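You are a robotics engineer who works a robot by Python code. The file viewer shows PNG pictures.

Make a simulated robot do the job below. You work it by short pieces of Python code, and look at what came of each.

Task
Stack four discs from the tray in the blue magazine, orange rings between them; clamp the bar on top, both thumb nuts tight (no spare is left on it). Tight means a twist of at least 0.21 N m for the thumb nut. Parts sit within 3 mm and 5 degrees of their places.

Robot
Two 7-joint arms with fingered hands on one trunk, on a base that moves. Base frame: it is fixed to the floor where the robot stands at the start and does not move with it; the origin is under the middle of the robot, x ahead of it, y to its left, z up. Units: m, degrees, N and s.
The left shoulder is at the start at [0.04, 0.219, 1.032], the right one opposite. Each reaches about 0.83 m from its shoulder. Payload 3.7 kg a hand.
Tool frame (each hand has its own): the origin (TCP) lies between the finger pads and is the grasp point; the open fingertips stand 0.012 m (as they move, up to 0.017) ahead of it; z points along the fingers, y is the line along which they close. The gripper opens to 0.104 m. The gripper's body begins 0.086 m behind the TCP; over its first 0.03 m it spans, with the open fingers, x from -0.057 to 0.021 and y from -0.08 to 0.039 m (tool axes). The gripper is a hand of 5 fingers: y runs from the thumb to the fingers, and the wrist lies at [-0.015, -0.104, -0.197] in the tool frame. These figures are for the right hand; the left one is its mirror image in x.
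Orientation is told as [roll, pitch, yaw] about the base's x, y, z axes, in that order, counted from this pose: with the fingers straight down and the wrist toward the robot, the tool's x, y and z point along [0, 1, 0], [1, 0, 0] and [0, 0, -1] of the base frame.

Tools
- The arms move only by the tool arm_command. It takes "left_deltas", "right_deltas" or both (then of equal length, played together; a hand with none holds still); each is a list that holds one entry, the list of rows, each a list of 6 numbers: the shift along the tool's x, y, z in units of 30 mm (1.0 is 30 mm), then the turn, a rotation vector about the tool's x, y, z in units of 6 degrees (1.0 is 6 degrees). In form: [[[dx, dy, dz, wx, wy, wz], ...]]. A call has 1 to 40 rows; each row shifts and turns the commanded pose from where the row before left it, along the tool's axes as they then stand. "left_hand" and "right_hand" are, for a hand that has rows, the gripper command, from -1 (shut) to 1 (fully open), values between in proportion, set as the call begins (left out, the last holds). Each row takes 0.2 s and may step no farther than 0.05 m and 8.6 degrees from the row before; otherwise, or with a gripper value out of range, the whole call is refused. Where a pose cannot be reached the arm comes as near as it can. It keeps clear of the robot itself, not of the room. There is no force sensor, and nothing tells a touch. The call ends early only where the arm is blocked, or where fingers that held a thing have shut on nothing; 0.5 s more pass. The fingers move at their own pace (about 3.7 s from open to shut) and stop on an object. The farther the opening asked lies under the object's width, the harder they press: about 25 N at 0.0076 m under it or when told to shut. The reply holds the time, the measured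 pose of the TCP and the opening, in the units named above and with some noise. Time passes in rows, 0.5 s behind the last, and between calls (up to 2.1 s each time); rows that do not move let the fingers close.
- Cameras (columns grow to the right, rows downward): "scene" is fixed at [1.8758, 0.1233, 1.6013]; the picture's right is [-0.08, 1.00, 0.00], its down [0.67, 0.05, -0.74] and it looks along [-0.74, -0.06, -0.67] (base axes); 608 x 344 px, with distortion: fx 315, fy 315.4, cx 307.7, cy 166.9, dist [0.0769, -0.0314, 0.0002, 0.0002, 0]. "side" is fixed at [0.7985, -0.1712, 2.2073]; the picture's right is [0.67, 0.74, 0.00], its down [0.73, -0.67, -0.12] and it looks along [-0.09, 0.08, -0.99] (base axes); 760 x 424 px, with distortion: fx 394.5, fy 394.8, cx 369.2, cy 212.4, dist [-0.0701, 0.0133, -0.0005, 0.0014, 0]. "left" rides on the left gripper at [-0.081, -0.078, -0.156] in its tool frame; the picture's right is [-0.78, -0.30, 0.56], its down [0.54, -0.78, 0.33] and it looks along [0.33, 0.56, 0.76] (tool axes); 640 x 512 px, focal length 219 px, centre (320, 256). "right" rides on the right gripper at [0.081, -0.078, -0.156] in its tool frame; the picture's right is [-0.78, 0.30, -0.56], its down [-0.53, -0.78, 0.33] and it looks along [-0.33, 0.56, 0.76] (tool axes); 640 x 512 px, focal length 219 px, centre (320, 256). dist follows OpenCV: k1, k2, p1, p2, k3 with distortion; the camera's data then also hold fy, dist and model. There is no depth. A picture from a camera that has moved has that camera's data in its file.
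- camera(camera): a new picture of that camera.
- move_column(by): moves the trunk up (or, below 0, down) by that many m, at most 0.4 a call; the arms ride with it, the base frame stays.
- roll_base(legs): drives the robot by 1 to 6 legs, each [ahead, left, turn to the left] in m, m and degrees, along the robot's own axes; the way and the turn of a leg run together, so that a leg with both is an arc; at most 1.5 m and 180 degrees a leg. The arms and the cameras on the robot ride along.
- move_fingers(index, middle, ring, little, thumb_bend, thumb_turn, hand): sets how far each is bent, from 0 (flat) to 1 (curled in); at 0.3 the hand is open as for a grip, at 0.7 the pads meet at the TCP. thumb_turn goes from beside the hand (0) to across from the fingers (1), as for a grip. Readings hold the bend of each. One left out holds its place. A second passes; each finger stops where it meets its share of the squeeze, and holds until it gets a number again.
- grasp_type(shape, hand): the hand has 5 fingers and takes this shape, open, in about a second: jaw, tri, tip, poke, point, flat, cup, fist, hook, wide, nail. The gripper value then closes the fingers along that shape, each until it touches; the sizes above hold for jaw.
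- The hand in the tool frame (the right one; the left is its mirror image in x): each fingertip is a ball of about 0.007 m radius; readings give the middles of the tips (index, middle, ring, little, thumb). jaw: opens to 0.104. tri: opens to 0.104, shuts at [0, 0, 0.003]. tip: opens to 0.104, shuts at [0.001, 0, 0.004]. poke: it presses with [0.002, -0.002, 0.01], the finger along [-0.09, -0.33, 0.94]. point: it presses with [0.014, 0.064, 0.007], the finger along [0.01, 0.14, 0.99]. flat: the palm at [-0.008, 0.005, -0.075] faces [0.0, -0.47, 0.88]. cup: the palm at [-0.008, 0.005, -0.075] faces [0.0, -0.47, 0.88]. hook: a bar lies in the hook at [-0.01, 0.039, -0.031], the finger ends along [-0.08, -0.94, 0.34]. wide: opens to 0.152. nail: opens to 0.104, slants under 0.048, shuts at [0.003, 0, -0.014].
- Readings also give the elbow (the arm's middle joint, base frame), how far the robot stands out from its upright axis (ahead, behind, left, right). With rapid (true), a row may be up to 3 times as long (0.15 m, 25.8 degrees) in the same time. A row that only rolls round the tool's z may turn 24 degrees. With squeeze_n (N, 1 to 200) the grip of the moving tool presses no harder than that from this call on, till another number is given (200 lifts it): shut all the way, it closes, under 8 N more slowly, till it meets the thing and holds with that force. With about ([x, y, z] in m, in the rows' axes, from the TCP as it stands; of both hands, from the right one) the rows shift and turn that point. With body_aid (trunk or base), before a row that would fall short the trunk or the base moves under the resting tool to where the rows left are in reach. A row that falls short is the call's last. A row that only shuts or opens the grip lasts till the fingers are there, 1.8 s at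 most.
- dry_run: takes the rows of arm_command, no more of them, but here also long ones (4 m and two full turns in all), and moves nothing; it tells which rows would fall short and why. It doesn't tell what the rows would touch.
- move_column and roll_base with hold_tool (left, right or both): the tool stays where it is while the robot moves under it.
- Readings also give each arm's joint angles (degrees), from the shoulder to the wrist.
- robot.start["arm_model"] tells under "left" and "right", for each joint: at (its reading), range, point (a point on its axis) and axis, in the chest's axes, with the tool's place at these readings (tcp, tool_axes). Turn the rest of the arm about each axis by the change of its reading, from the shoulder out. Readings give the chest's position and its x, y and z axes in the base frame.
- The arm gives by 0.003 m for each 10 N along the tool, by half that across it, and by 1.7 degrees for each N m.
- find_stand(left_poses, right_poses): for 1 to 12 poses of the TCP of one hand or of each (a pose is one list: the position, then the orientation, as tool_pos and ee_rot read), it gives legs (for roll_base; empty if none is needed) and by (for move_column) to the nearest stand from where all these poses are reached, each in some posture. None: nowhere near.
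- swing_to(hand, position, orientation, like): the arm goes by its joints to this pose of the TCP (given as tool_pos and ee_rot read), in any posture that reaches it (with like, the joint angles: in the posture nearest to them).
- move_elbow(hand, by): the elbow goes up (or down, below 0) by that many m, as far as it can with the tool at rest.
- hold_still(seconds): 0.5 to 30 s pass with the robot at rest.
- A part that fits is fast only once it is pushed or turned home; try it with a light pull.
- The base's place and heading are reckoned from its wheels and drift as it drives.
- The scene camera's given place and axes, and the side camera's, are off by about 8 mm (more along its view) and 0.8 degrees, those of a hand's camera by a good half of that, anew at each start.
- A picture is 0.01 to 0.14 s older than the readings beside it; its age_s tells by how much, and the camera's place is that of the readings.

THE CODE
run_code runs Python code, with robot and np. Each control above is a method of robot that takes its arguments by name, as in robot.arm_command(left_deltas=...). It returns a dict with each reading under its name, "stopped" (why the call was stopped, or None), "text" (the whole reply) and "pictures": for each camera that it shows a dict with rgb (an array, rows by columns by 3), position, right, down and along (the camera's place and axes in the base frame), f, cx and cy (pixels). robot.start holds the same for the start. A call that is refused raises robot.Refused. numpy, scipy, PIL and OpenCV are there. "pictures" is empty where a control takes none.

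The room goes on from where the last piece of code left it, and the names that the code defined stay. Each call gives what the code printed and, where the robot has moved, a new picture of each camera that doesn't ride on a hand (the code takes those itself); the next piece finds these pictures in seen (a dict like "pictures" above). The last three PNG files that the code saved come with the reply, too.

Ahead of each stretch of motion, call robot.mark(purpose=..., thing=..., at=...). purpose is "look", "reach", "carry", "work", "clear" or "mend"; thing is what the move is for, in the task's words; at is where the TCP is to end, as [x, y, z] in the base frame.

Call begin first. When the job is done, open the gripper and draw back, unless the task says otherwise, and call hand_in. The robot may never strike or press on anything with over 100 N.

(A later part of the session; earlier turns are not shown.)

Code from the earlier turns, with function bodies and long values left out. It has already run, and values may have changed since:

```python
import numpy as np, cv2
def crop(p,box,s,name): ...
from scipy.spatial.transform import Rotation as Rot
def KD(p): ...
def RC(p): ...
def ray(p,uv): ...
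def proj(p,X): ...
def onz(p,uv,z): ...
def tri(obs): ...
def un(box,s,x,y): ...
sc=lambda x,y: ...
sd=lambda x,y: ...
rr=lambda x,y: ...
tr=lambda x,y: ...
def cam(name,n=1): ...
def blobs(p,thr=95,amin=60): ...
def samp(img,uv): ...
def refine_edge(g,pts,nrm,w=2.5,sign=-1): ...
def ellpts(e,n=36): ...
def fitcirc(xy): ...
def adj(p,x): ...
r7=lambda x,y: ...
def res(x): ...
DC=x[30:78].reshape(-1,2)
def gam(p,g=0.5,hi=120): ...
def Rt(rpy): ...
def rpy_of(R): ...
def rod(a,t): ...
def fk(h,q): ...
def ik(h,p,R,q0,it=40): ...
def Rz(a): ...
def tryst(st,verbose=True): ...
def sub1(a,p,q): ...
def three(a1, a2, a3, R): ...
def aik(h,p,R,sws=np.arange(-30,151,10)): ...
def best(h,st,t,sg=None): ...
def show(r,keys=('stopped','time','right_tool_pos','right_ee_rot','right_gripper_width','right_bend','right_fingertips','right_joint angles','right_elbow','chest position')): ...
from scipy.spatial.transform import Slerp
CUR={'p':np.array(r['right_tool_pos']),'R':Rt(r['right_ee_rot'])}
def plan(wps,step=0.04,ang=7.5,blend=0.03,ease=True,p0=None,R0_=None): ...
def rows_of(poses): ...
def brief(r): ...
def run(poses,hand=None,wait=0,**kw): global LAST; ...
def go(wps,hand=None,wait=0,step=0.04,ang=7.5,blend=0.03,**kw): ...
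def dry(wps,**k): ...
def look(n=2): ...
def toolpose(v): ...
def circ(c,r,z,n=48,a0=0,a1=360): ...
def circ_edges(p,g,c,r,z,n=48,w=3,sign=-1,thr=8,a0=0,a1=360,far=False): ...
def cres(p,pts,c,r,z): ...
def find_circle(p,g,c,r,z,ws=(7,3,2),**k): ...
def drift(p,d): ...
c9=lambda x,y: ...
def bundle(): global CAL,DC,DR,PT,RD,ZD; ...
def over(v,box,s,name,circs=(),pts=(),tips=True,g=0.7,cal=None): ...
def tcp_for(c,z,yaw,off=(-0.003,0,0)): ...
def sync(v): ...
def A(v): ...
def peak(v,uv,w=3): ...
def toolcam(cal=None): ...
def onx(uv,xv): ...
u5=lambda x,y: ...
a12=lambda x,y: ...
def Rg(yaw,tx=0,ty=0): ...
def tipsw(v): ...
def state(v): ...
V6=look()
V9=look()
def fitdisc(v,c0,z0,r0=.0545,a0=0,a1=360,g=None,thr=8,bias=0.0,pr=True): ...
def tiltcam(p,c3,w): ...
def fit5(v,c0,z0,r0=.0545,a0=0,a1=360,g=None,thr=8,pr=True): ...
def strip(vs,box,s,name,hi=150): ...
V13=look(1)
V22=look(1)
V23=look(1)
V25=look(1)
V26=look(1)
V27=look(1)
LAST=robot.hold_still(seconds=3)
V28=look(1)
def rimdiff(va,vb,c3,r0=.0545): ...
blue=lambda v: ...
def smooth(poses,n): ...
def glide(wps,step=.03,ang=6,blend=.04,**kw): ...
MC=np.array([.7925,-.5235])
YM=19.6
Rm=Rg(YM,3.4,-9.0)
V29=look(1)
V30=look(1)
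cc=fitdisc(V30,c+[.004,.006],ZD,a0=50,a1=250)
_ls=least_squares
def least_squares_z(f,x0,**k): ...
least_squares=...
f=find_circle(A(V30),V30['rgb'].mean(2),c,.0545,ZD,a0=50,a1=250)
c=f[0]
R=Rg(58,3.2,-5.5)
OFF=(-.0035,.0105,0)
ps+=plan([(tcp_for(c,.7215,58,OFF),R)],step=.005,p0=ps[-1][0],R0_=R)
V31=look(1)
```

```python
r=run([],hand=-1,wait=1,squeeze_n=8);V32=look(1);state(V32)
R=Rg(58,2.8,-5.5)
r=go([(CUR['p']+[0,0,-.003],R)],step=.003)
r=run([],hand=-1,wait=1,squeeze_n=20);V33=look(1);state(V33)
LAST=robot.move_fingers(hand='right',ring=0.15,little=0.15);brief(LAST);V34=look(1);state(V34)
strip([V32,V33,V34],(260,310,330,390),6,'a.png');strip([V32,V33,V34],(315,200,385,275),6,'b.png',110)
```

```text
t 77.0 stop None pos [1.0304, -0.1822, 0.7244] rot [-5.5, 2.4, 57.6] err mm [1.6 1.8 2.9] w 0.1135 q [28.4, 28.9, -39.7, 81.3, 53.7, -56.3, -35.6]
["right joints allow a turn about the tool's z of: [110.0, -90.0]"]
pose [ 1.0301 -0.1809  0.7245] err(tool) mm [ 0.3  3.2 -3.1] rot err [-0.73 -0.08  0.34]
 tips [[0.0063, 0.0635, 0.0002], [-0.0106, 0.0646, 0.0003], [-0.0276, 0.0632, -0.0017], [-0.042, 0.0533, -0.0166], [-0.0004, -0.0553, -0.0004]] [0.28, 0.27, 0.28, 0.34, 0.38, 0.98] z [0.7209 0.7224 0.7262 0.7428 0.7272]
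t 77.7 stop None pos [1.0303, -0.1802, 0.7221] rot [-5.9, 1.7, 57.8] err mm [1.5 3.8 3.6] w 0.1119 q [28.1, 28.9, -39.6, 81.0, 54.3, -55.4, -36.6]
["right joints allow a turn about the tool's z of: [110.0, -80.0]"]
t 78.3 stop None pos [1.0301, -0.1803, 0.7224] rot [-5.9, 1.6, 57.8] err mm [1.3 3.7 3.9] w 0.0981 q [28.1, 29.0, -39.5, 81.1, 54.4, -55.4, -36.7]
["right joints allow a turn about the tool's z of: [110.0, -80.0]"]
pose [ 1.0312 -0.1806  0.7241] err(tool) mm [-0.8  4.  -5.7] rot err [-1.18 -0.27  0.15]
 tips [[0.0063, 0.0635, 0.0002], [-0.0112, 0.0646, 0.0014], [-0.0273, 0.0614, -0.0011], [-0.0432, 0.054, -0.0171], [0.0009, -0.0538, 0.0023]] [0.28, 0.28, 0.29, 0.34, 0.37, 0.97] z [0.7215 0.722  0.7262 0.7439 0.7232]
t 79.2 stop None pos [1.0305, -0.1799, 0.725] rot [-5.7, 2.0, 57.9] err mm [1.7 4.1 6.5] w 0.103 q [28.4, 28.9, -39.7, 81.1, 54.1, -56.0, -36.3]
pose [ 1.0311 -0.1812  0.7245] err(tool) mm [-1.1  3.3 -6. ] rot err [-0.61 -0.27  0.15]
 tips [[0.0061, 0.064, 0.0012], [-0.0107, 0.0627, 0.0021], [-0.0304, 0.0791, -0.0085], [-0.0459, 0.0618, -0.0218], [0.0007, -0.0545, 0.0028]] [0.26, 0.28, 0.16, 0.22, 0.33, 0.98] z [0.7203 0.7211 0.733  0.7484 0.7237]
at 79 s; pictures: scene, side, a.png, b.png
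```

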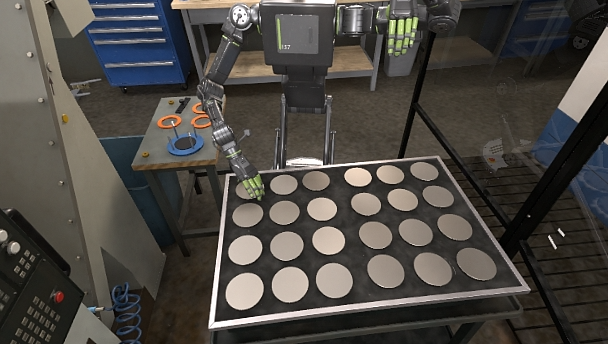

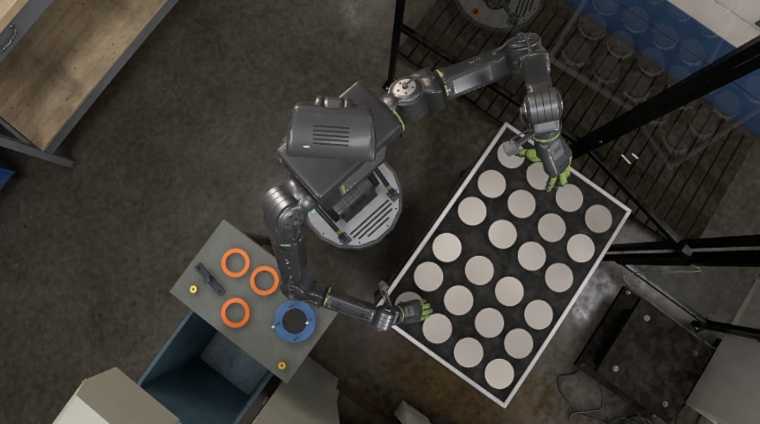

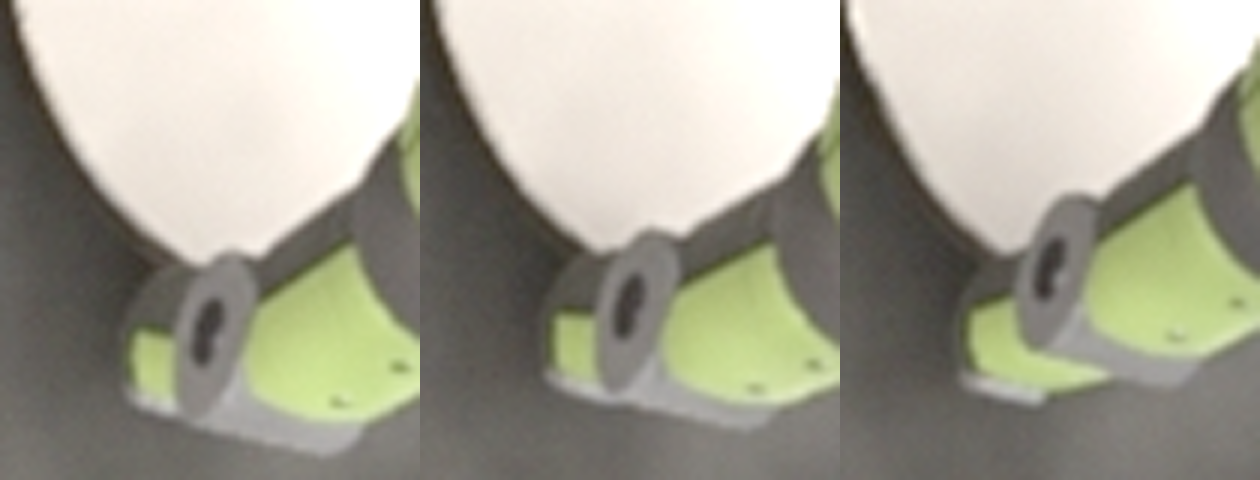

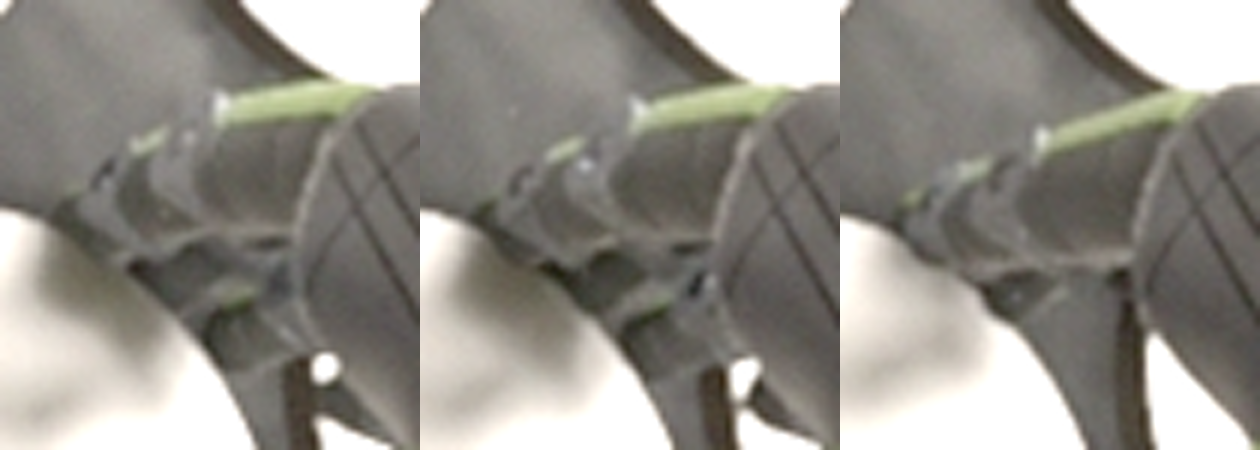

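```python
LAST=robot.move_fingers(hand='right',index=0.5,middle=0.5,thumb_bend=0.6);brief(LAST);V35=look(1);state(V35)
for v in(V33,V34,V35): fitdisc(v,c,ZD,a0=80,a1=225)
strip([V33,V34,V35],(260,310,330,390),6,'a.png');strip([V33,V34,V35],(315,200,385,275),6,'b.png',110)
```

```text
t 80.1 stop None pos [1.0311, -0.1801, 0.7246] rot [-5.8, 1.4, 57.9] err mm [2.3 3.9 6.1] w 0.1074 q [28.0, 29.0, -39.4, 81.1, 54.6, -55.2, -36.8]
pose [ 1.0308 -0.1817  0.7243] err(tool) mm [-1.   2.9 -5.8] rot err [-1.53 -0.37  0.15]
 tips [[0.0059, 0.065, -0.0001], [-0.0111, 0.0645, 0.0015], [-0.0303, 0.0799, -0.0088], [-0.0457, 0.062, -0.0223], [-0.0034, -0.0563, 0.0012]] [0.25, 0.27, 0.15, 0.22, 0.18, 0.99] z [0.7224 0.7225 0.7344 0.7498 0.7247]
circle [ 1.0361 -0.179   0.7232] n 71 rms 0.27
circle [ 1.0361 -0.1801  0.7222] n 67 rms 0.32
circle [ 1.0359 -0.18    0.7219] n 72 rms 0.32
at 80 s; pictures: scene, side, a.png, b.png
```

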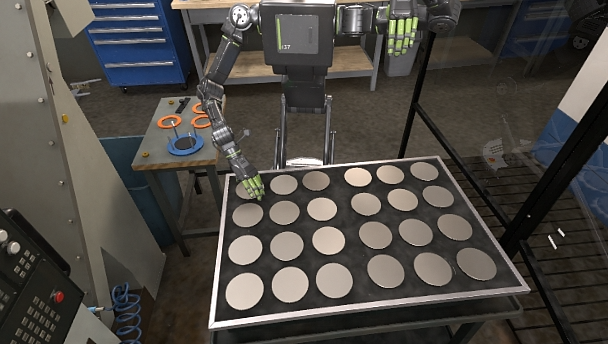

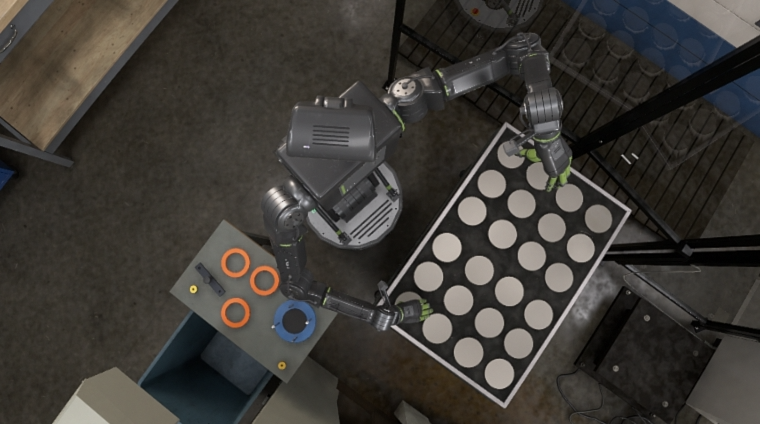

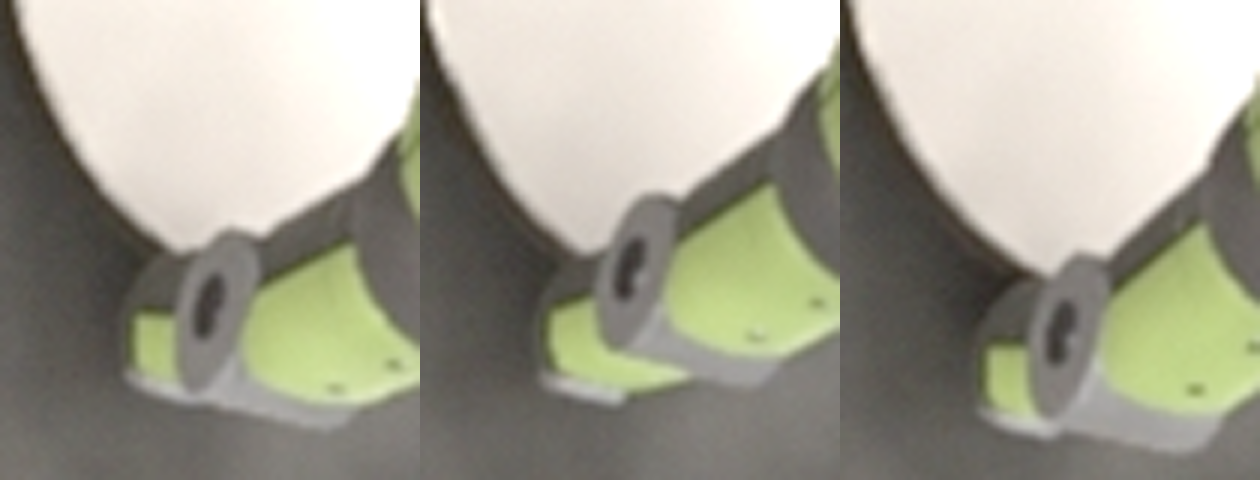

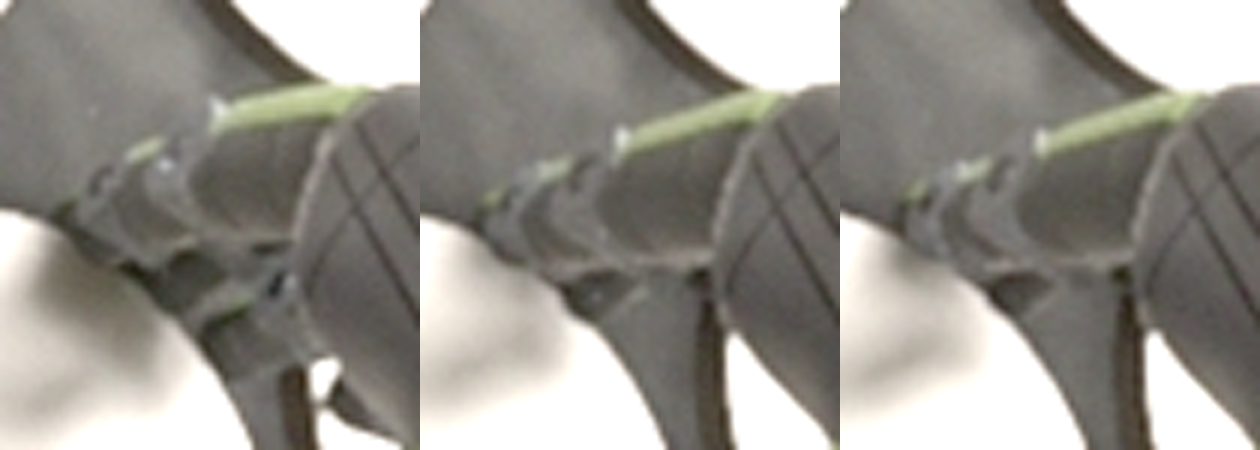

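```python
def cfix(v,c0,z,r0=.0548,a0=22,a1=167,g=None,thr=8):
    """centre of a level circle at known height; angles count from the tool's y axis"""
    p=A(v);yaw=rpy_of(toolpose(v)[1])[2];g=v['rgb'].mean(2) if g is None else g
    f=find_circle(p,g,c0,r0,z,a0=yaw+a0,a1=yaw+a1,n=72,thr=thr)
    s=least_squares(lambda x:cres(p,f[2],x,r0,z),f[0],x_scale=.001,loss='cauchy',f_scale=.5);return s.x
def rel(v,cxy):
    p,R=toolpose(v);H=Rt([0,0,rpy_of(R)[2]]);return (H.T@np.r_[cxy-p[:2],0])[:2]
for n,v in(('V6',V6),('V13',V13),('V22',V22),('V23',V23),('V25',V25),('V31',V31),('V32',V32),('V35',V35)):
    cx=cfix(v,DC[6] if n=='V6' else c,ZD,a0=-40);p,R=toolpose(v);print(n,cx,(rel(v,cx)*1e3).round(1),p[2].round(4),rpy_of(R).round(1),(np.linalg.norm(tipsw(v)[:,:2]-cx,axis=1)*1e3).round(1))
```

```text
V6 [ 1.0257 -0.1848] [-3.5  7. ] 0.7229 [ 0.1  1.4 44.9] [64.5 65.2 69.7 70.7 79.4]
V13 [ 1.0357 -0.179 ] [-2.3  6.8] 0.7211 [-2.5  2.6 58. ] [65.5 66.  70.  72.3 77.8]
V22 [ 1.0336 -0.1819] [-1.9 12. ] 0.7202 [-7.2  4.  57.8] [63.7 64.1 68.6 72.5 87.6]
V23 [ 1.0346 -0.1816] [-2.1 11.8] 0.7226 [-7.6  3.8 57.8] [61.5 61.5 61.6 65.  58.9]
V25 [ 1.034  -0.1818] [-2.1 11.6] 0.7223 [-8.1  3.7 57.9] [60.3 59.8 60.1 64.7 58.2]
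V31 [ 1.0358 -0.1779] [-2.7  9.1] 0.7203 [-5.5  3.2 57.4] [63.7 64.8 69.1 73.4 83.7]
V32 [ 1.0358 -0.1795] [-4.1  4.3] 0.7245 [-5.6  2.4 57.6] [60.  60.6 63.5 61.6 59.6]
V35 [ 1.0357 -0.1806] [-3.6  3.5] 0.7243 [-5.9  1.3 57.9] [62.2 61.4 80.8 71.1 59.8]
at 80 s; pictures: none, as the robot has not moved
```

```python
c=np.array([1.0357,-.1806]);R=Rg(58.3,4.2,-7.3);OFF=(-.0028,.0128,0)
robot.mark(purpose='mend',thing='first disc',at=list(tcp_for(c,.722,58,OFF)))
ps=plan([(tcp_for(c,.7255,58,(-.0028,.007,0)),R)],step=.0014)
ps+=plan([(tcp_for(c,.7218,58,OFF),R)],step=.003,p0=ps[-1][0],R0_=R)
r=run(ps,hand=0.81);print(r['right_shape'])
def rep(v,c0,z=None):
    cx=cfix(v,c0,ZD if z is None else z,a0=-40);state(v);print('centre',cx,'rel',(rel(v,cx)*1e3).round(1),'rad',(np.linalg.norm(tipsw(v)[:,:2]-cx,axis=1)*1e3).round(1));return cx
V36=look(1);c=rep(V36,c)
over(V36,(220,200,420,420),5,'a.png',circs=[(c,RD,ZD)])
```

```text
t 82.7 stop None pos [1.026, -0.1902, 0.7223] rot [-7.2, 4.2, 57.8] err mm [-0.5 -0.2  0.5] w 0.1389 q [28.0, 29.8, -40.4, 82.6, 51.4, -57.0, -34.7]
["right joints allow a turn about the tool's z of: [110.0, -90.0]"]
wide
pose [ 1.0262 -0.1906  0.7226] err(tool) mm [-0.1 -0.8 -0.7] rot err [0.13 0.26 0.1 ]
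 tips [[0.0069, 0.0757, -0.0088], [-0.0107, 0.076, -0.0068], [-0.0267, 0.076, -0.0104], [-0.0443, 0.0733, -0.0317], [-0.0002, -0.0764, -0.0077]] [0.2, 0.21, 0.19, 0.07, 0.0, 1.0] z [0.7248 0.7249 0.7305 0.7539 0.736 ]
centre [ 1.036 -0.18 ] rel [-2.7 14.2] rad [62.8 62.6 66.5 72.1 89.9]
at 83 s; pictures: scene, side, a.png
```

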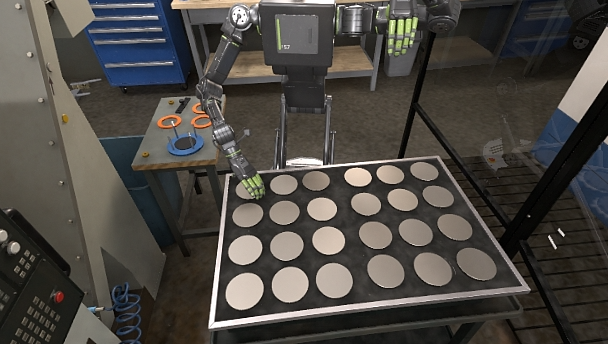

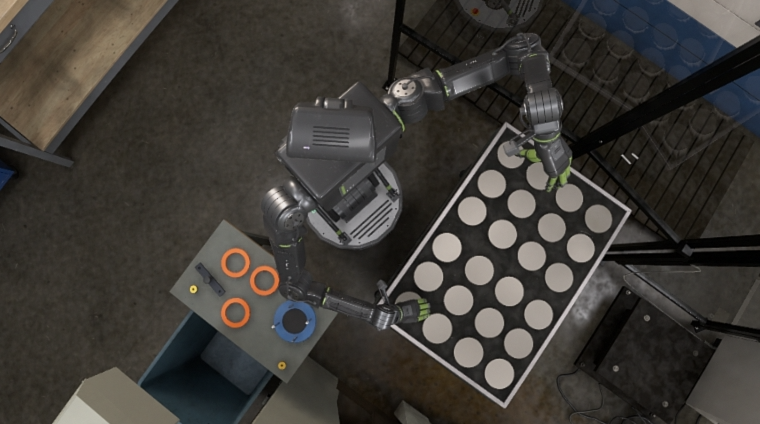

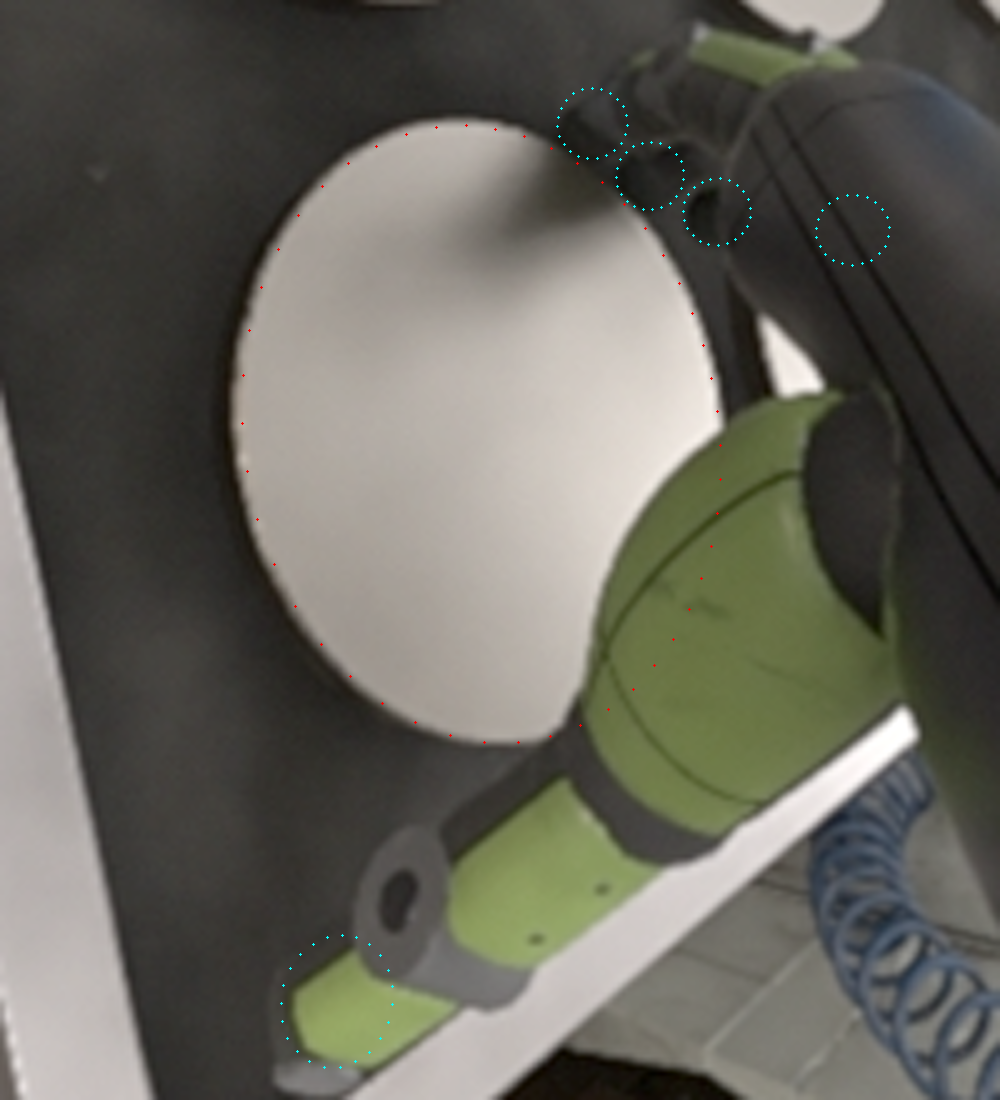

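```python
ydir=lambda yaw:np.array([np.cos(np.radians(yaw)),np.sin(np.radians(yaw)),0])
xdir=lambda yaw:ydir(yaw+90)
r=go([(CUR['p']+.0012*ydir(58)+[0,0,-.002],CUR['R'])])
r=run([],hand=-1,wait=1,squeeze_n=8);V37=look(1);c=rep(V37,c)
strip([V23,V37],(220,200,390,390),4,'a.png',200)
```

```text
t 83.2 stop None pos [1.0268, -0.1897, 0.7198] rot [-7.2, 4.4, 57.9] err mm [-0.4 -0.7  0. ] w 0.1389 q [28.1, 29.5, -40.5, 82.1, 51.4, -56.7, -35.0]
["right joints allow a turn about the tool's z of: [110.0, -90.0]"]
t 86.9 stop None pos [1.0301, -0.1846, 0.7251] rot [-7.3, 3.0, 58.1] err mm [2.9 4.4 5.3] w 0.113 q [28.0, 29.6, -40.1, 82.6, 52.0, -56.0, -35.3]
["right joints allow a turn about the tool's z of: [110.0, -90.0]"]
pose [ 1.0294 -0.1849  0.7247] err(tool) mm [-0.4  4.3 -5.2] rot err [-1.19 -0.1   0.08]
 tips [[0.0057, 0.0668, -0.001], [-0.011, 0.0658, 0.0005], [-0.0271, 0.0643, -0.003], [-0.0425, 0.0573, -0.0192], [-0.0002, -0.0537, 0.0007]] [0.27, 0.26, 0.28, 0.31, 0.38, 0.98] z [0.7215 0.7222 0.7278 0.7462 0.7269]
centre [ 1.0346 -0.1818] rel [-2.7  5.4] rad [61.9 60.9 63.7 64.7 59.1]
at 87 s; pictures: scene, side, a.png
```

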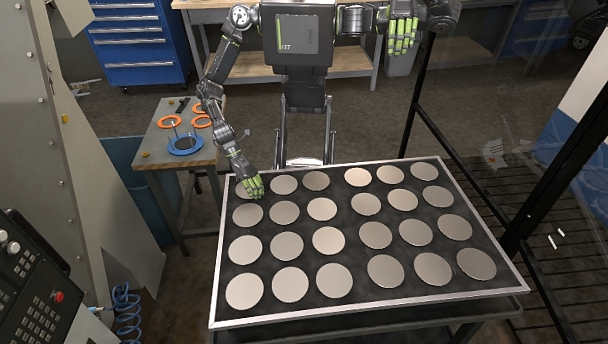

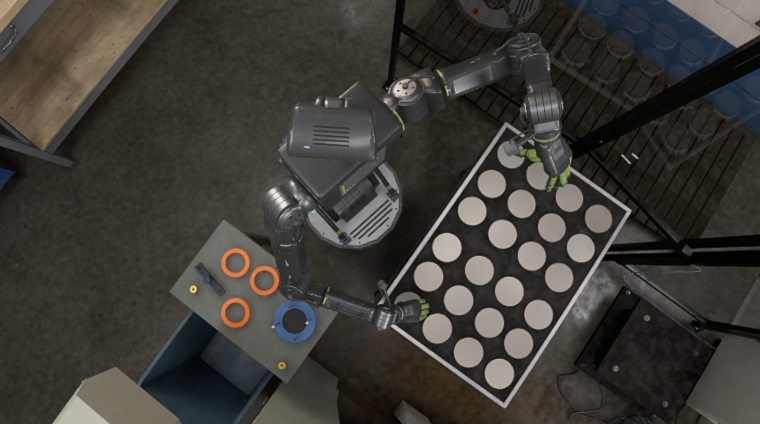

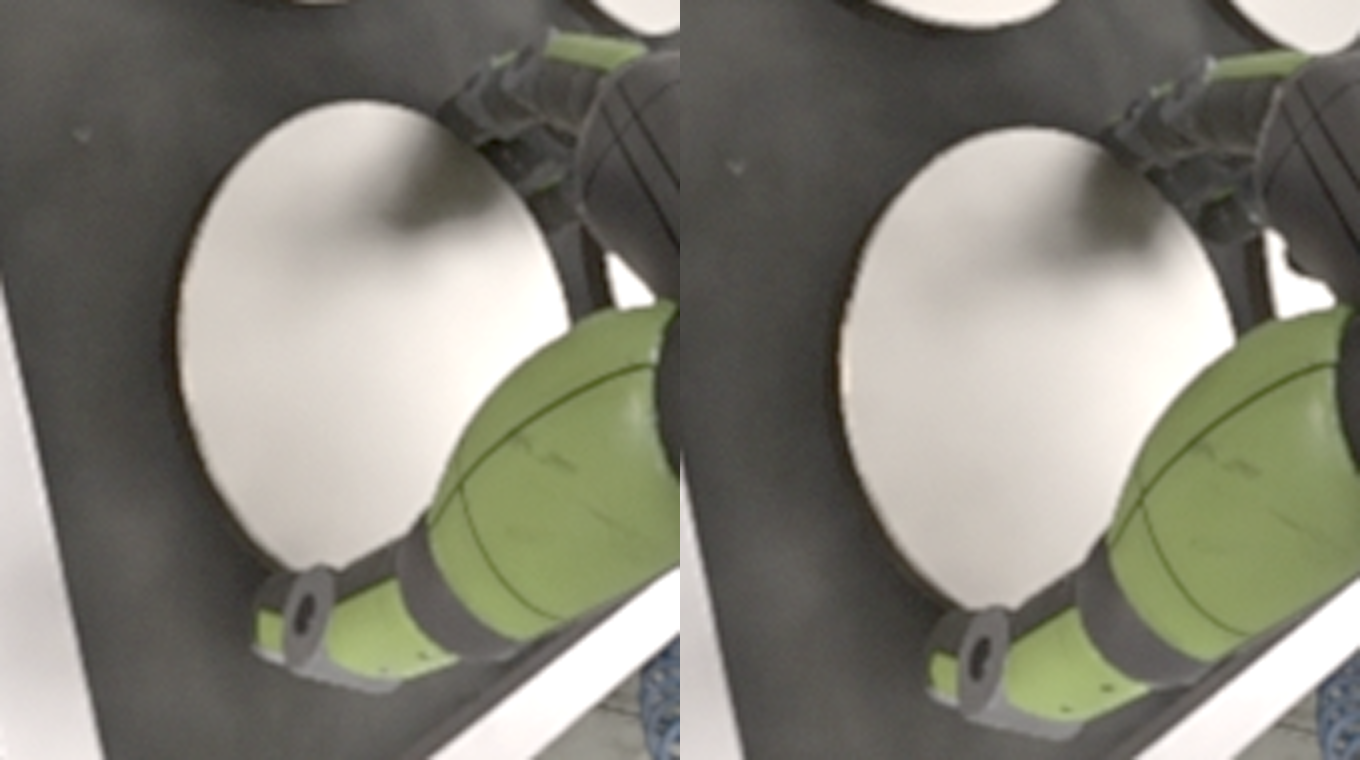

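```python
R=Rg(58.3,0.9,-6.0)
r=go([(np.array([1.0292,-.1853,.7190]),R)],hand=-1,squeeze_n=5,step=.002);V38=look(1);c=rep(V38,c)
r=run([],hand=-1,wait=1,squeeze_n=18);V39=look(1);c=rep(V39,c)
strip([V25,V38,V39],(260,310,330,390),6,'a.png');strip([V25,V38,V39],(315,200,385,275),6,'b.png',110)
```

```text
t 88.1 stop None pos [1.0313, -0.1836, 0.7228] rot [-6.1, 0.1, 58.3] err mm [2.1 1.7 3.8] w 0.1118 q [27.2, 29.7, -39.0, 81.2, 56.0, -53.7, -38.7]
["right joints allow a turn about the tool's z of: [100.0, -90.0]"]
pose [ 1.0317 -0.1836  0.7229] err(tool) mm [-1.6  2.8 -3.8] rot err [-0.84 -0.12  0.05]
 tips [[0.0055, 0.0641, -0.0014], [-0.0114, 0.0635, 0.003], [-0.028, 0.0644, -0.0032], [-0.0425, 0.0573, -0.0192], [-0.0002, -0.0573, 0.001]] [0.28, 0.27, 0.27, 0.31, 0.38, 0.97] z [0.7237 0.7211 0.729  0.7465 0.722 ]
centre [ 1.0358 -0.1818] rel [-2.5  3.6] rad [61.  60.6 65.7 65.6 60.9]
t 88.8 stop None pos [1.031, -0.1833, 0.7233] rot [-6.1, 0.1, 58.4] err mm [1.8 2.  4.3] w 0.0983 q [27.3, 29.6, -39.0, 81.3, 56.0, -53.9, -38.6]
["right joints allow a turn about the tool's z of: [100.0, -90.0]"]
pose [ 1.0319 -0.1826  0.7252] err(tool) mm [-1.5  3.7 -6.1] rot err [-0.76 -0.18 -0.08]
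 tips [[0.0061, 0.0633, 0.0004], [-0.0119, 0.0632, 0.0019], [-0.0272, 0.0624, -0.003], [-0.0432, 0.0559, -0.018], [0.0003, -0.0552, 0.0022]] [0.28, 0.28, 0.28, 0.31, 0.38, 0.97] z [0.724  0.7244 0.731  0.7476 0.7231]
centre [ 1.0372 -0.1802] rel [-3.3  4.8] rad [59.2 59.1 62.2 63.6 60.1]
at 89 s; pictures: scene, side, a.png, b.png
```

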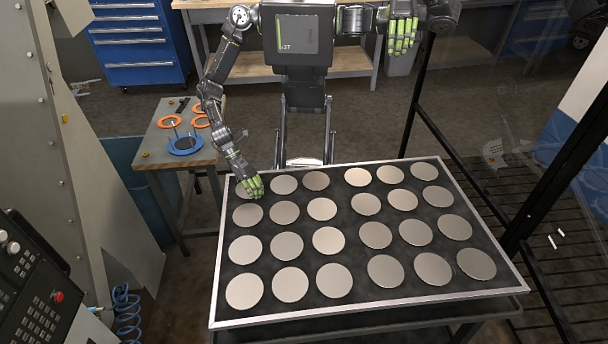

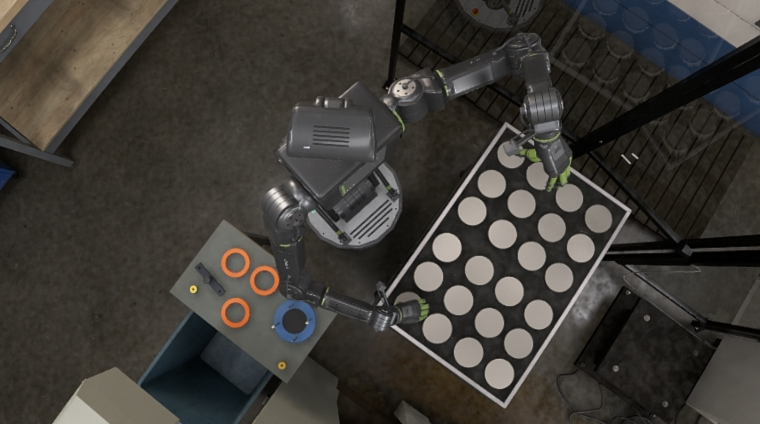

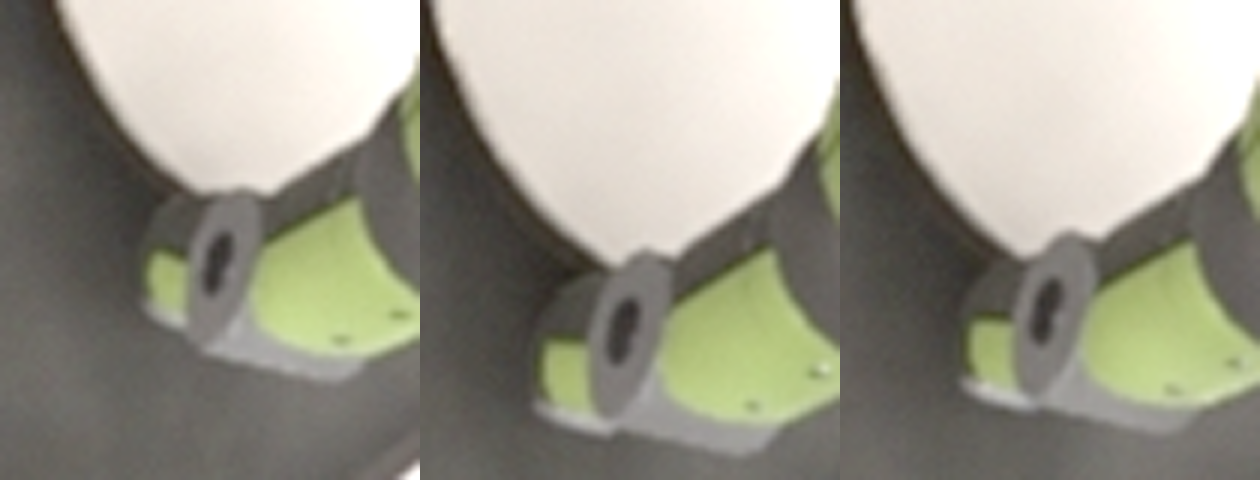

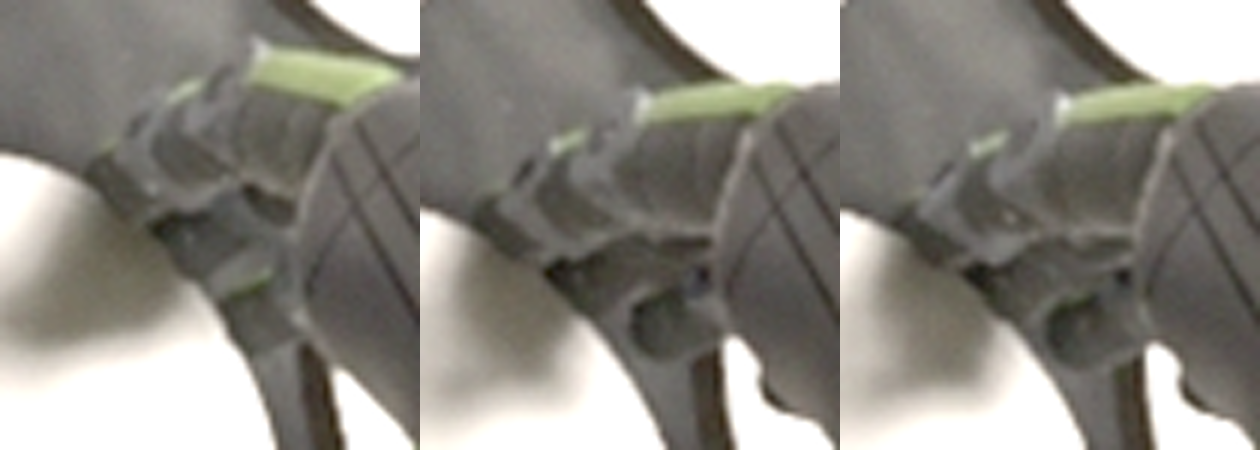

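```python
OFF=(-.003,.0048,0)
c1=DC[10]-0.031*xdir(66)[:2];print(c1)
robot.mark(purpose='carry',thing='first disc',at=list(tcp_for(c1,.7345,66,OFF)))
R=Rg(58.3,0.1,-6.0);R1=Rg(66,0.1,-6.0)
r=glide([(tcp_for(c,.7358,58.3,OFF),R,.004),(tcp_for(c1,.7352,66,OFF),R1,.016)],blend=.003)
V40=look(1);state(V40);fit5(V39,c,ZD,a0=20,a1=225);fit5(V40,c1,ZD+.011,a0=28,a1=233)
strip([V39,V40],(220,200,390,390),4,'a.png',200);strip([V26,V39,V40],(315,200,385,275),6,'b.png',110)
```

```text
[ 1.0327 -0.0638]
t 91.1 stop stopped in row 10 (right hand): the held thing left the tool; the commanded pose is now the measured one pos [1.0309, -0.1287, 0.7349] rot [-5.9, 0.4, 61.9] err mm [  2.9 -61.7  -0.3] w 0.0322 q [30.1, 24.6, -42.1, 82.0, 52.2, -56.8, -35.4]
["right joints allow a turn about the tool's z of: [90.0, -90.0]", 'stopped in row 10 (right hand): the held thing left the tool; the commanded pose is now the measured one']
Traceback (most recent call last):
  File "code52", line 6, in <module>
    r=glide([(tcp_for(c,.7358,58.3,OFF),R,.004),(tcp_for(c1,.7352,66,OFF),R1,.016)],blend=.003)
  File "code43", line 9, in glide
    return run(smooth(d,int(np.ceil(len(d)/10+3.2))),**kw)
  File "code13", line 43, in run
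    if r['stopped']: raise RuntimeError(r['stopped'])
                     ^^^^^^^^^^^^^^^^^^^^^^^^^^^^^^^^
RuntimeError: stopped in row 10 (right hand): the held thing left the tool; the commanded pose is now the measured one
at 91 s; pictures: scene, side
```

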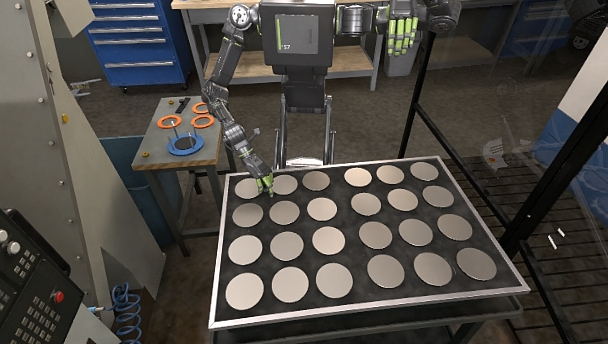

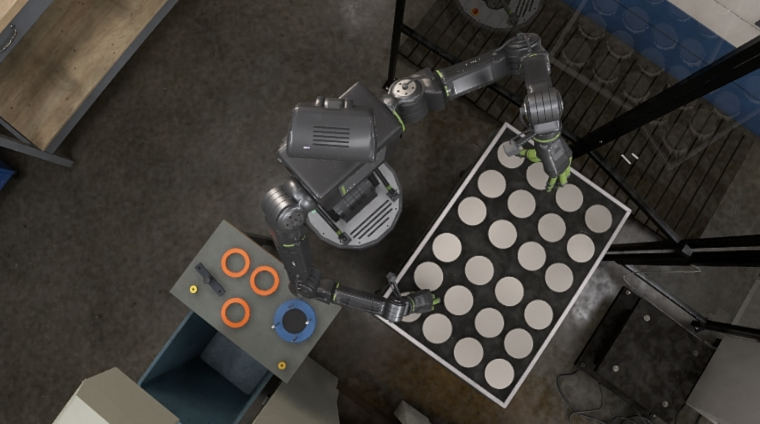

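```python
show(LAST)
V40=look(1);V41=look(1);CUR['p'],CUR['R']=toolpose(V41);state(V41)
over(V41,(160,160,440,440),4,'a.png',circs=[(c,RD,ZD),(DC[10],RD,ZD),(DC[3],RD,ZD),(DC[7],RD,ZD)],tips=False)
s1=cam('scene');over(s1,(200,130,320,240),8,'b.png',circs=[(c,RD,ZD),(DC[10],RD,ZD),(DC[3],RD,ZD),(DC[7],RD,ZD)])
print(find_circle(A(s1),s1['rgb'].mean(2),c,.054,ZD,ws=(3,2))[:2],c)
```

```text
stopped stopped in row 10 (right hand): the held thing left the tool; the commanded pose is now the measured one
time 91.1
right_tool_pos [1.0309, -0.1287, 0.7349]
right_ee_rot [-5.9, 0.4, 61.9]
right_gripper_width 0.0322
right_bend [0.63, 0.61, 0.28, 0.56, 0.63, 1.0]
right_fingertips [[0.0048, 0.0177, 0.0023], [-0.0109, 0.0205, 0.0023], [-0.0272, 0.0624, -0.003], [-0.0434, 0.028, -0.0111], [0.0012, -0.0066, -0.003]]
right_joint angles [30.1, 24.6, -42.1, 82.0, 52.2, -56.8, -35.4]
right_elbow [0.7215, -0.3681, 0.9434]
chest position [0.5271, -0.0257, 1.1914]
pose [ 1.0311 -0.1285  0.7371] err(tool) mm [0. 0. 0.] rot err [0. 0. 0.]
 tips [[0.0048, 0.0177, 0.0023], [-0.0109, 0.0205, 0.0023], [-0.0272, 0.0624, -0.003], [-0.0434, 0.028, -0.0111], [0.0012, -0.0066, -0.003]] [0.63, 0.61, 0.28, 0.56, 0.63, 1.0] z [0.7342 0.7358 0.7425 0.7524 0.7399]
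(array([ 1.0343, -0.183 ]), np.float64(0.05475515006749087)) [ 1.0372 -0.1802]
at 92 s; pictures: a.png, b.png
```

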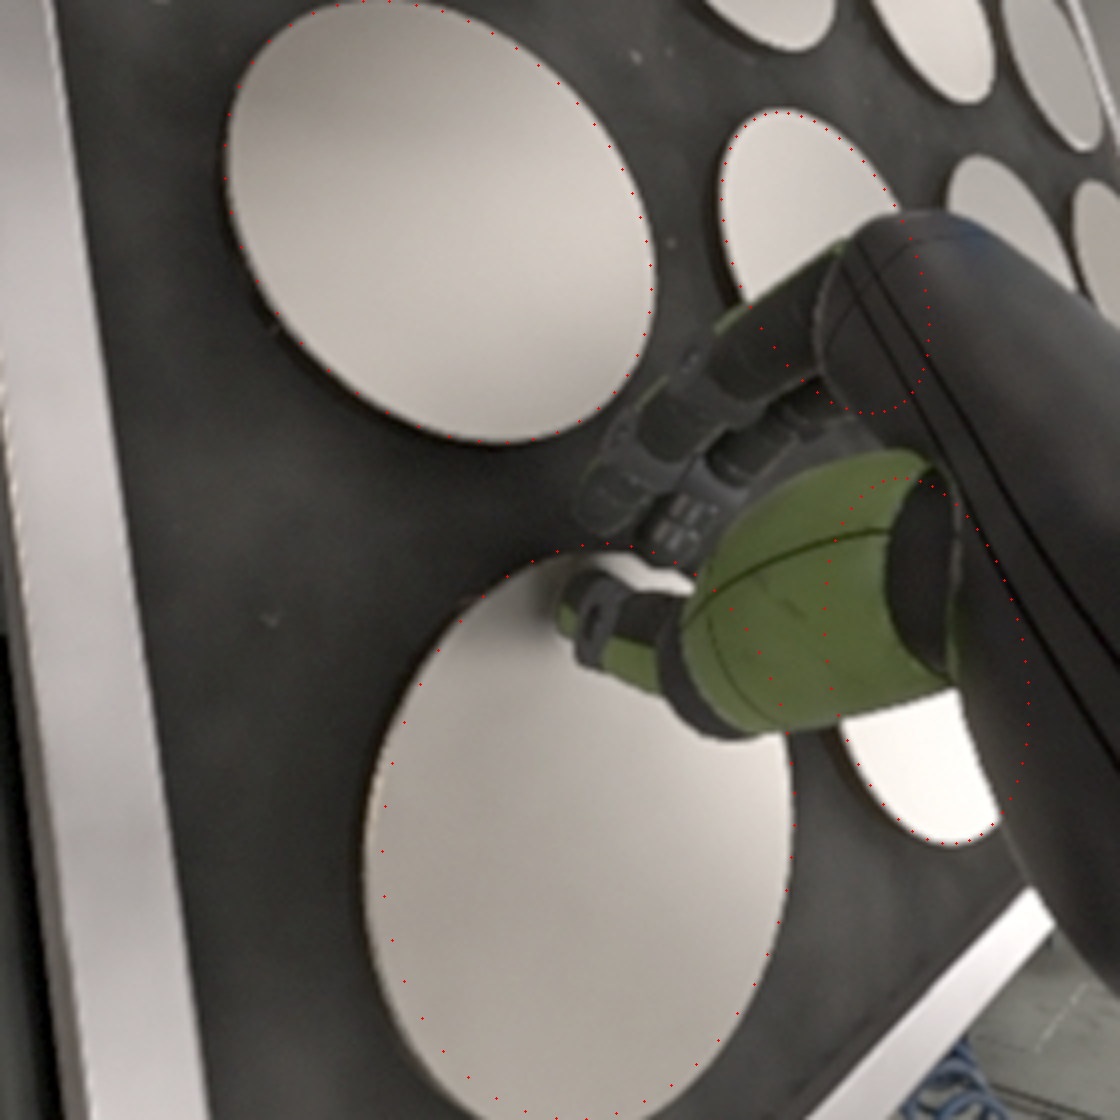

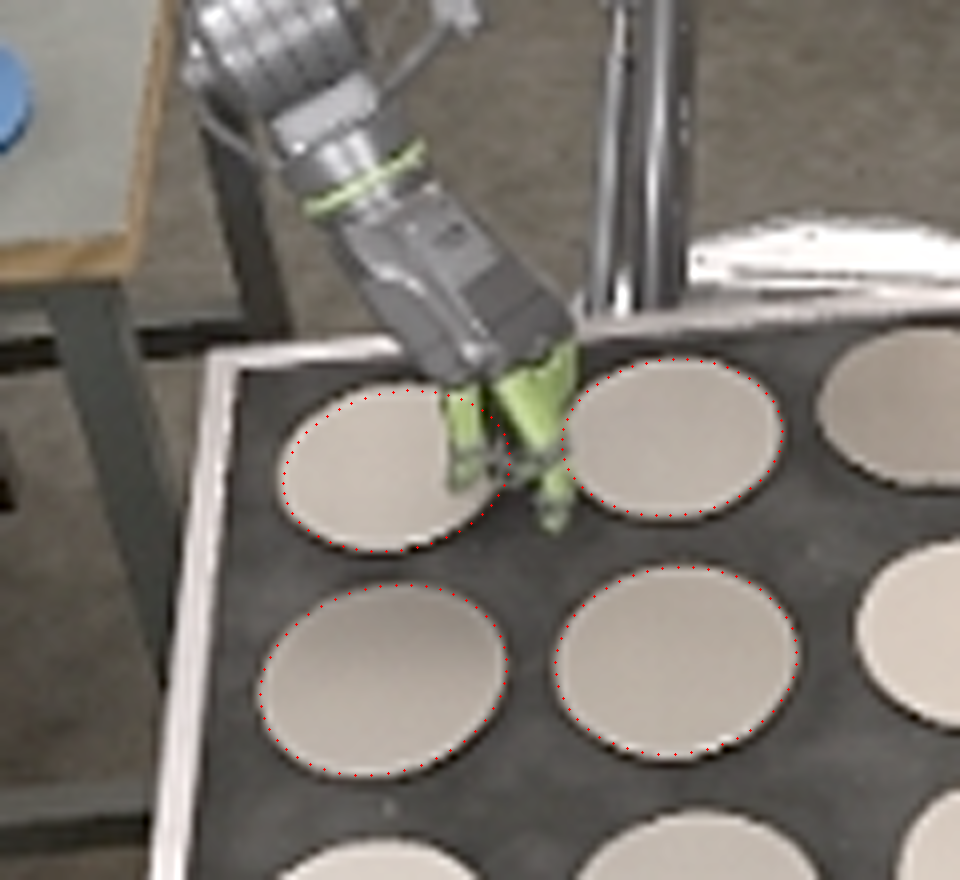

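```python
CUR['p']=(CUR['p']+np.array(LAST['right_tool_pos']))/2
c=np.array([1.0345,-.1825]);R=Rg(58,4.2,-9.5);OFF=(-.001,.013,0)
robot.mark(purpose='mend',thing='first disc',at=list(tcp_for(c,.7228,58,OFF)))
ps=plan([(tcp_for(c,.739,58,(-.001,.010,0)),R)],step=.0029)
ps+=plan([(tcp_for(c,.7228,58,OFF),R)],step=.005,p0=ps[-1][0],R0_=R)
r=run(ps,hand=0.81)
V42=look(1);c=rep(V42,c)
strip([V22,V42],(220,200,390,420),4,'a.png',200)
```

```text
t 98.2 stop None pos [1.0272, -0.1948, 0.7222] rot [-9.6, 4.2, 57.5] err mm [ 0.4 -1.8 -0.6] w 0.1384 q [27.1, 30.6, -40.7, 84.5, 48.7, -55.7, -33.4]
["right joints allow a turn about the tool's z of: [100.0, -110.0]"]
pose [ 1.0265 -0.193   0.7231] err(tool) mm [ 0.2 -0.1 -0.4] rot err [-0.01 -0.1   0.06]
 tips [[0.0057, 0.0765, -0.0078], [-0.0108, 0.0756, -0.0069], [-0.0282, 0.0763, -0.0112], [-0.0436, 0.072, -0.0309], [-0.0001, -0.077, -0.0082]] [0.2, 0.21, 0.19, 0.09, 0.0, 1.0] z [0.7243 0.7262 0.7333 0.7556 0.7368]
centre [ 1.0343 -0.1831] rel [-1.3 12.5] rad [64.8 64.1 69.3 72.  88.7]
at 98 s; pictures: scene, side, a.png
```

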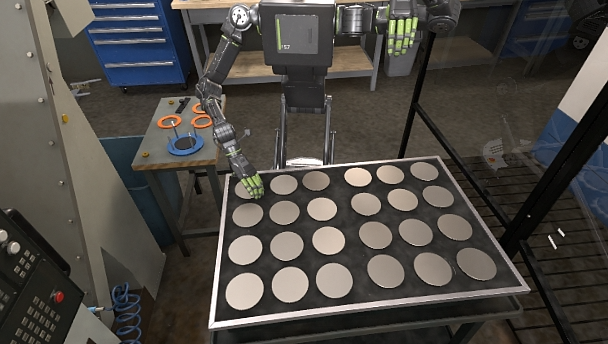

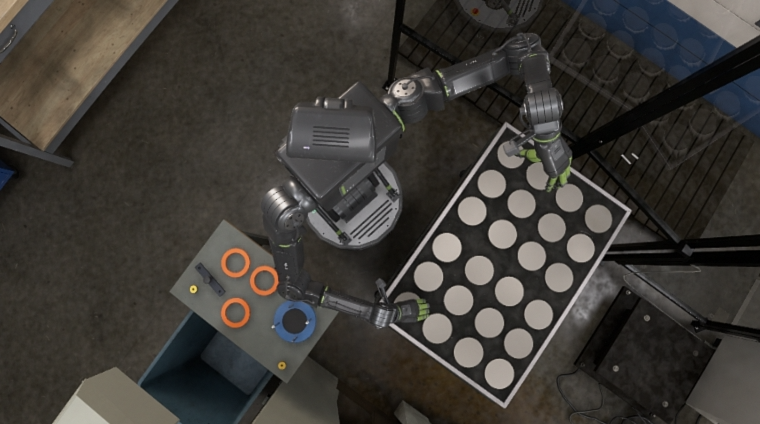

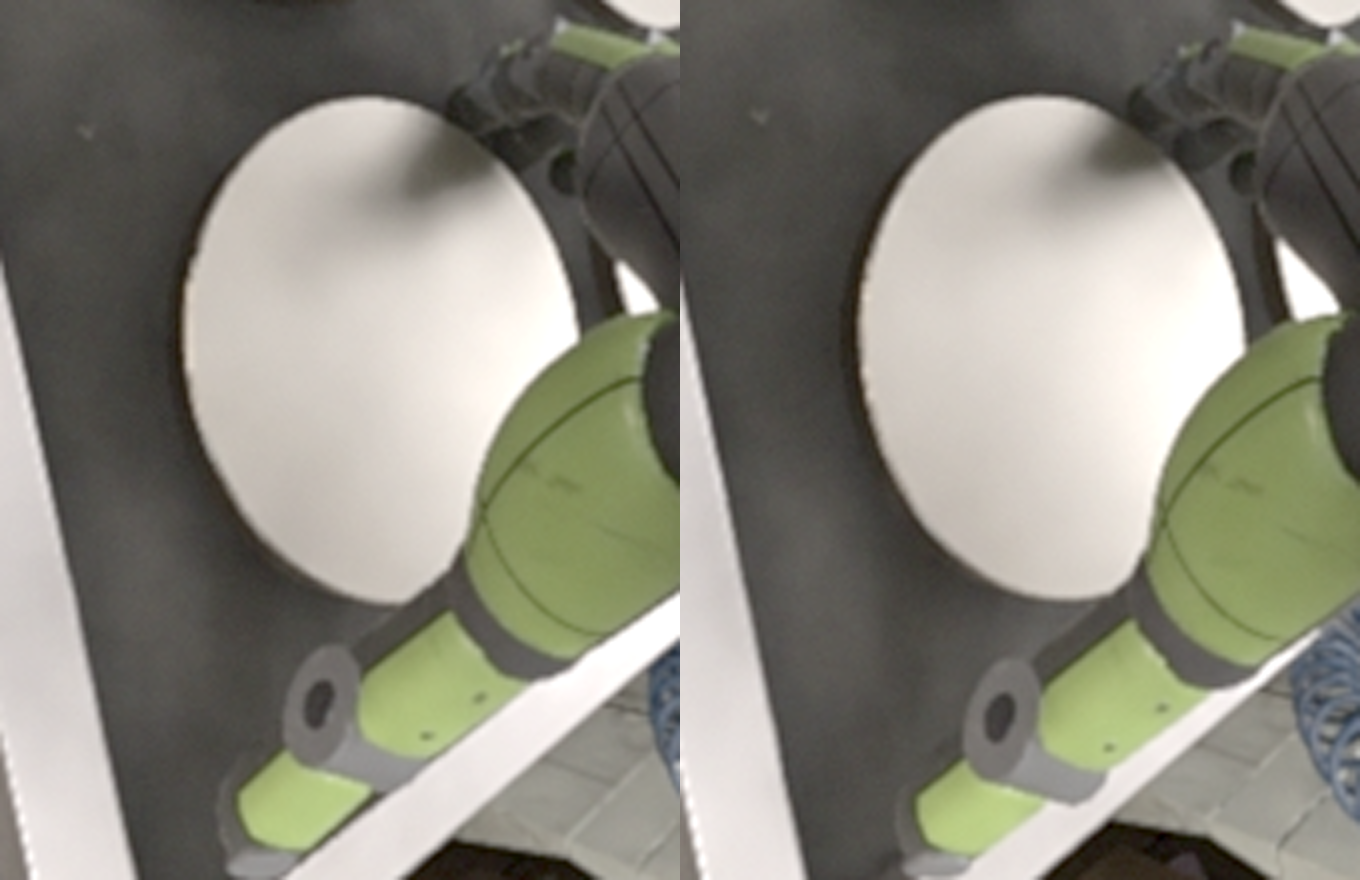

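```python
r=go([(CUR['p']-.0018*ydir(58),CUR['R'])])
r=run([],hand=-1,wait=1,squeeze_n=8);V43=look(1);c=rep(V43,c)
strip([V23,V43],(220,200,390,390),4,'a.png',200)
```

```text
t 98.8 stop None pos [1.0254, -0.1939, 0.7216] rot [-9.6, 4.3, 57.5] err mm [-0.4  0.6 -1.2] w 0.1384 q [26.9, 30.8, -40.7, 84.8, 48.7, -55.6, -33.3]
["right joints allow a turn about the tool's z of: [100.0, -110.0]"]
t 102.6 stop None pos [1.0264, -0.194, 0.7245] rot [-9.6, 4.1, 57.6] err mm [0.6 0.5 1.7] w 0.1147 q [27.0, 30.8, -40.7, 84.9, 48.8, -55.6, -33.3]
["right joints allow a turn about the tool's z of: [100.0, -110.0]"]
pose [ 1.0257 -0.1942  0.7232] err(tool) mm [ 0.2  0.1 -0.4] rot err [-0.09 -0.12  0.13]
 tips [[0.006, 0.0721, -0.0074], [-0.0117, 0.0737, -0.0042], [-0.0273, 0.0708, -0.0055], [-0.0432, 0.065, -0.0249], [-0.0003, -0.0473, 0.0042]] [0.22, 0.23, 0.23, 0.19, 0.33, 0.98] z [0.7243 0.724  0.7281 0.7503 0.7224]
centre [ 1.0336 -0.1849] rel [-1.7 12.2] rad [60.8 62.4 64.  66.1 59.6]
at 103 s; pictures: scene, side, a.png
```

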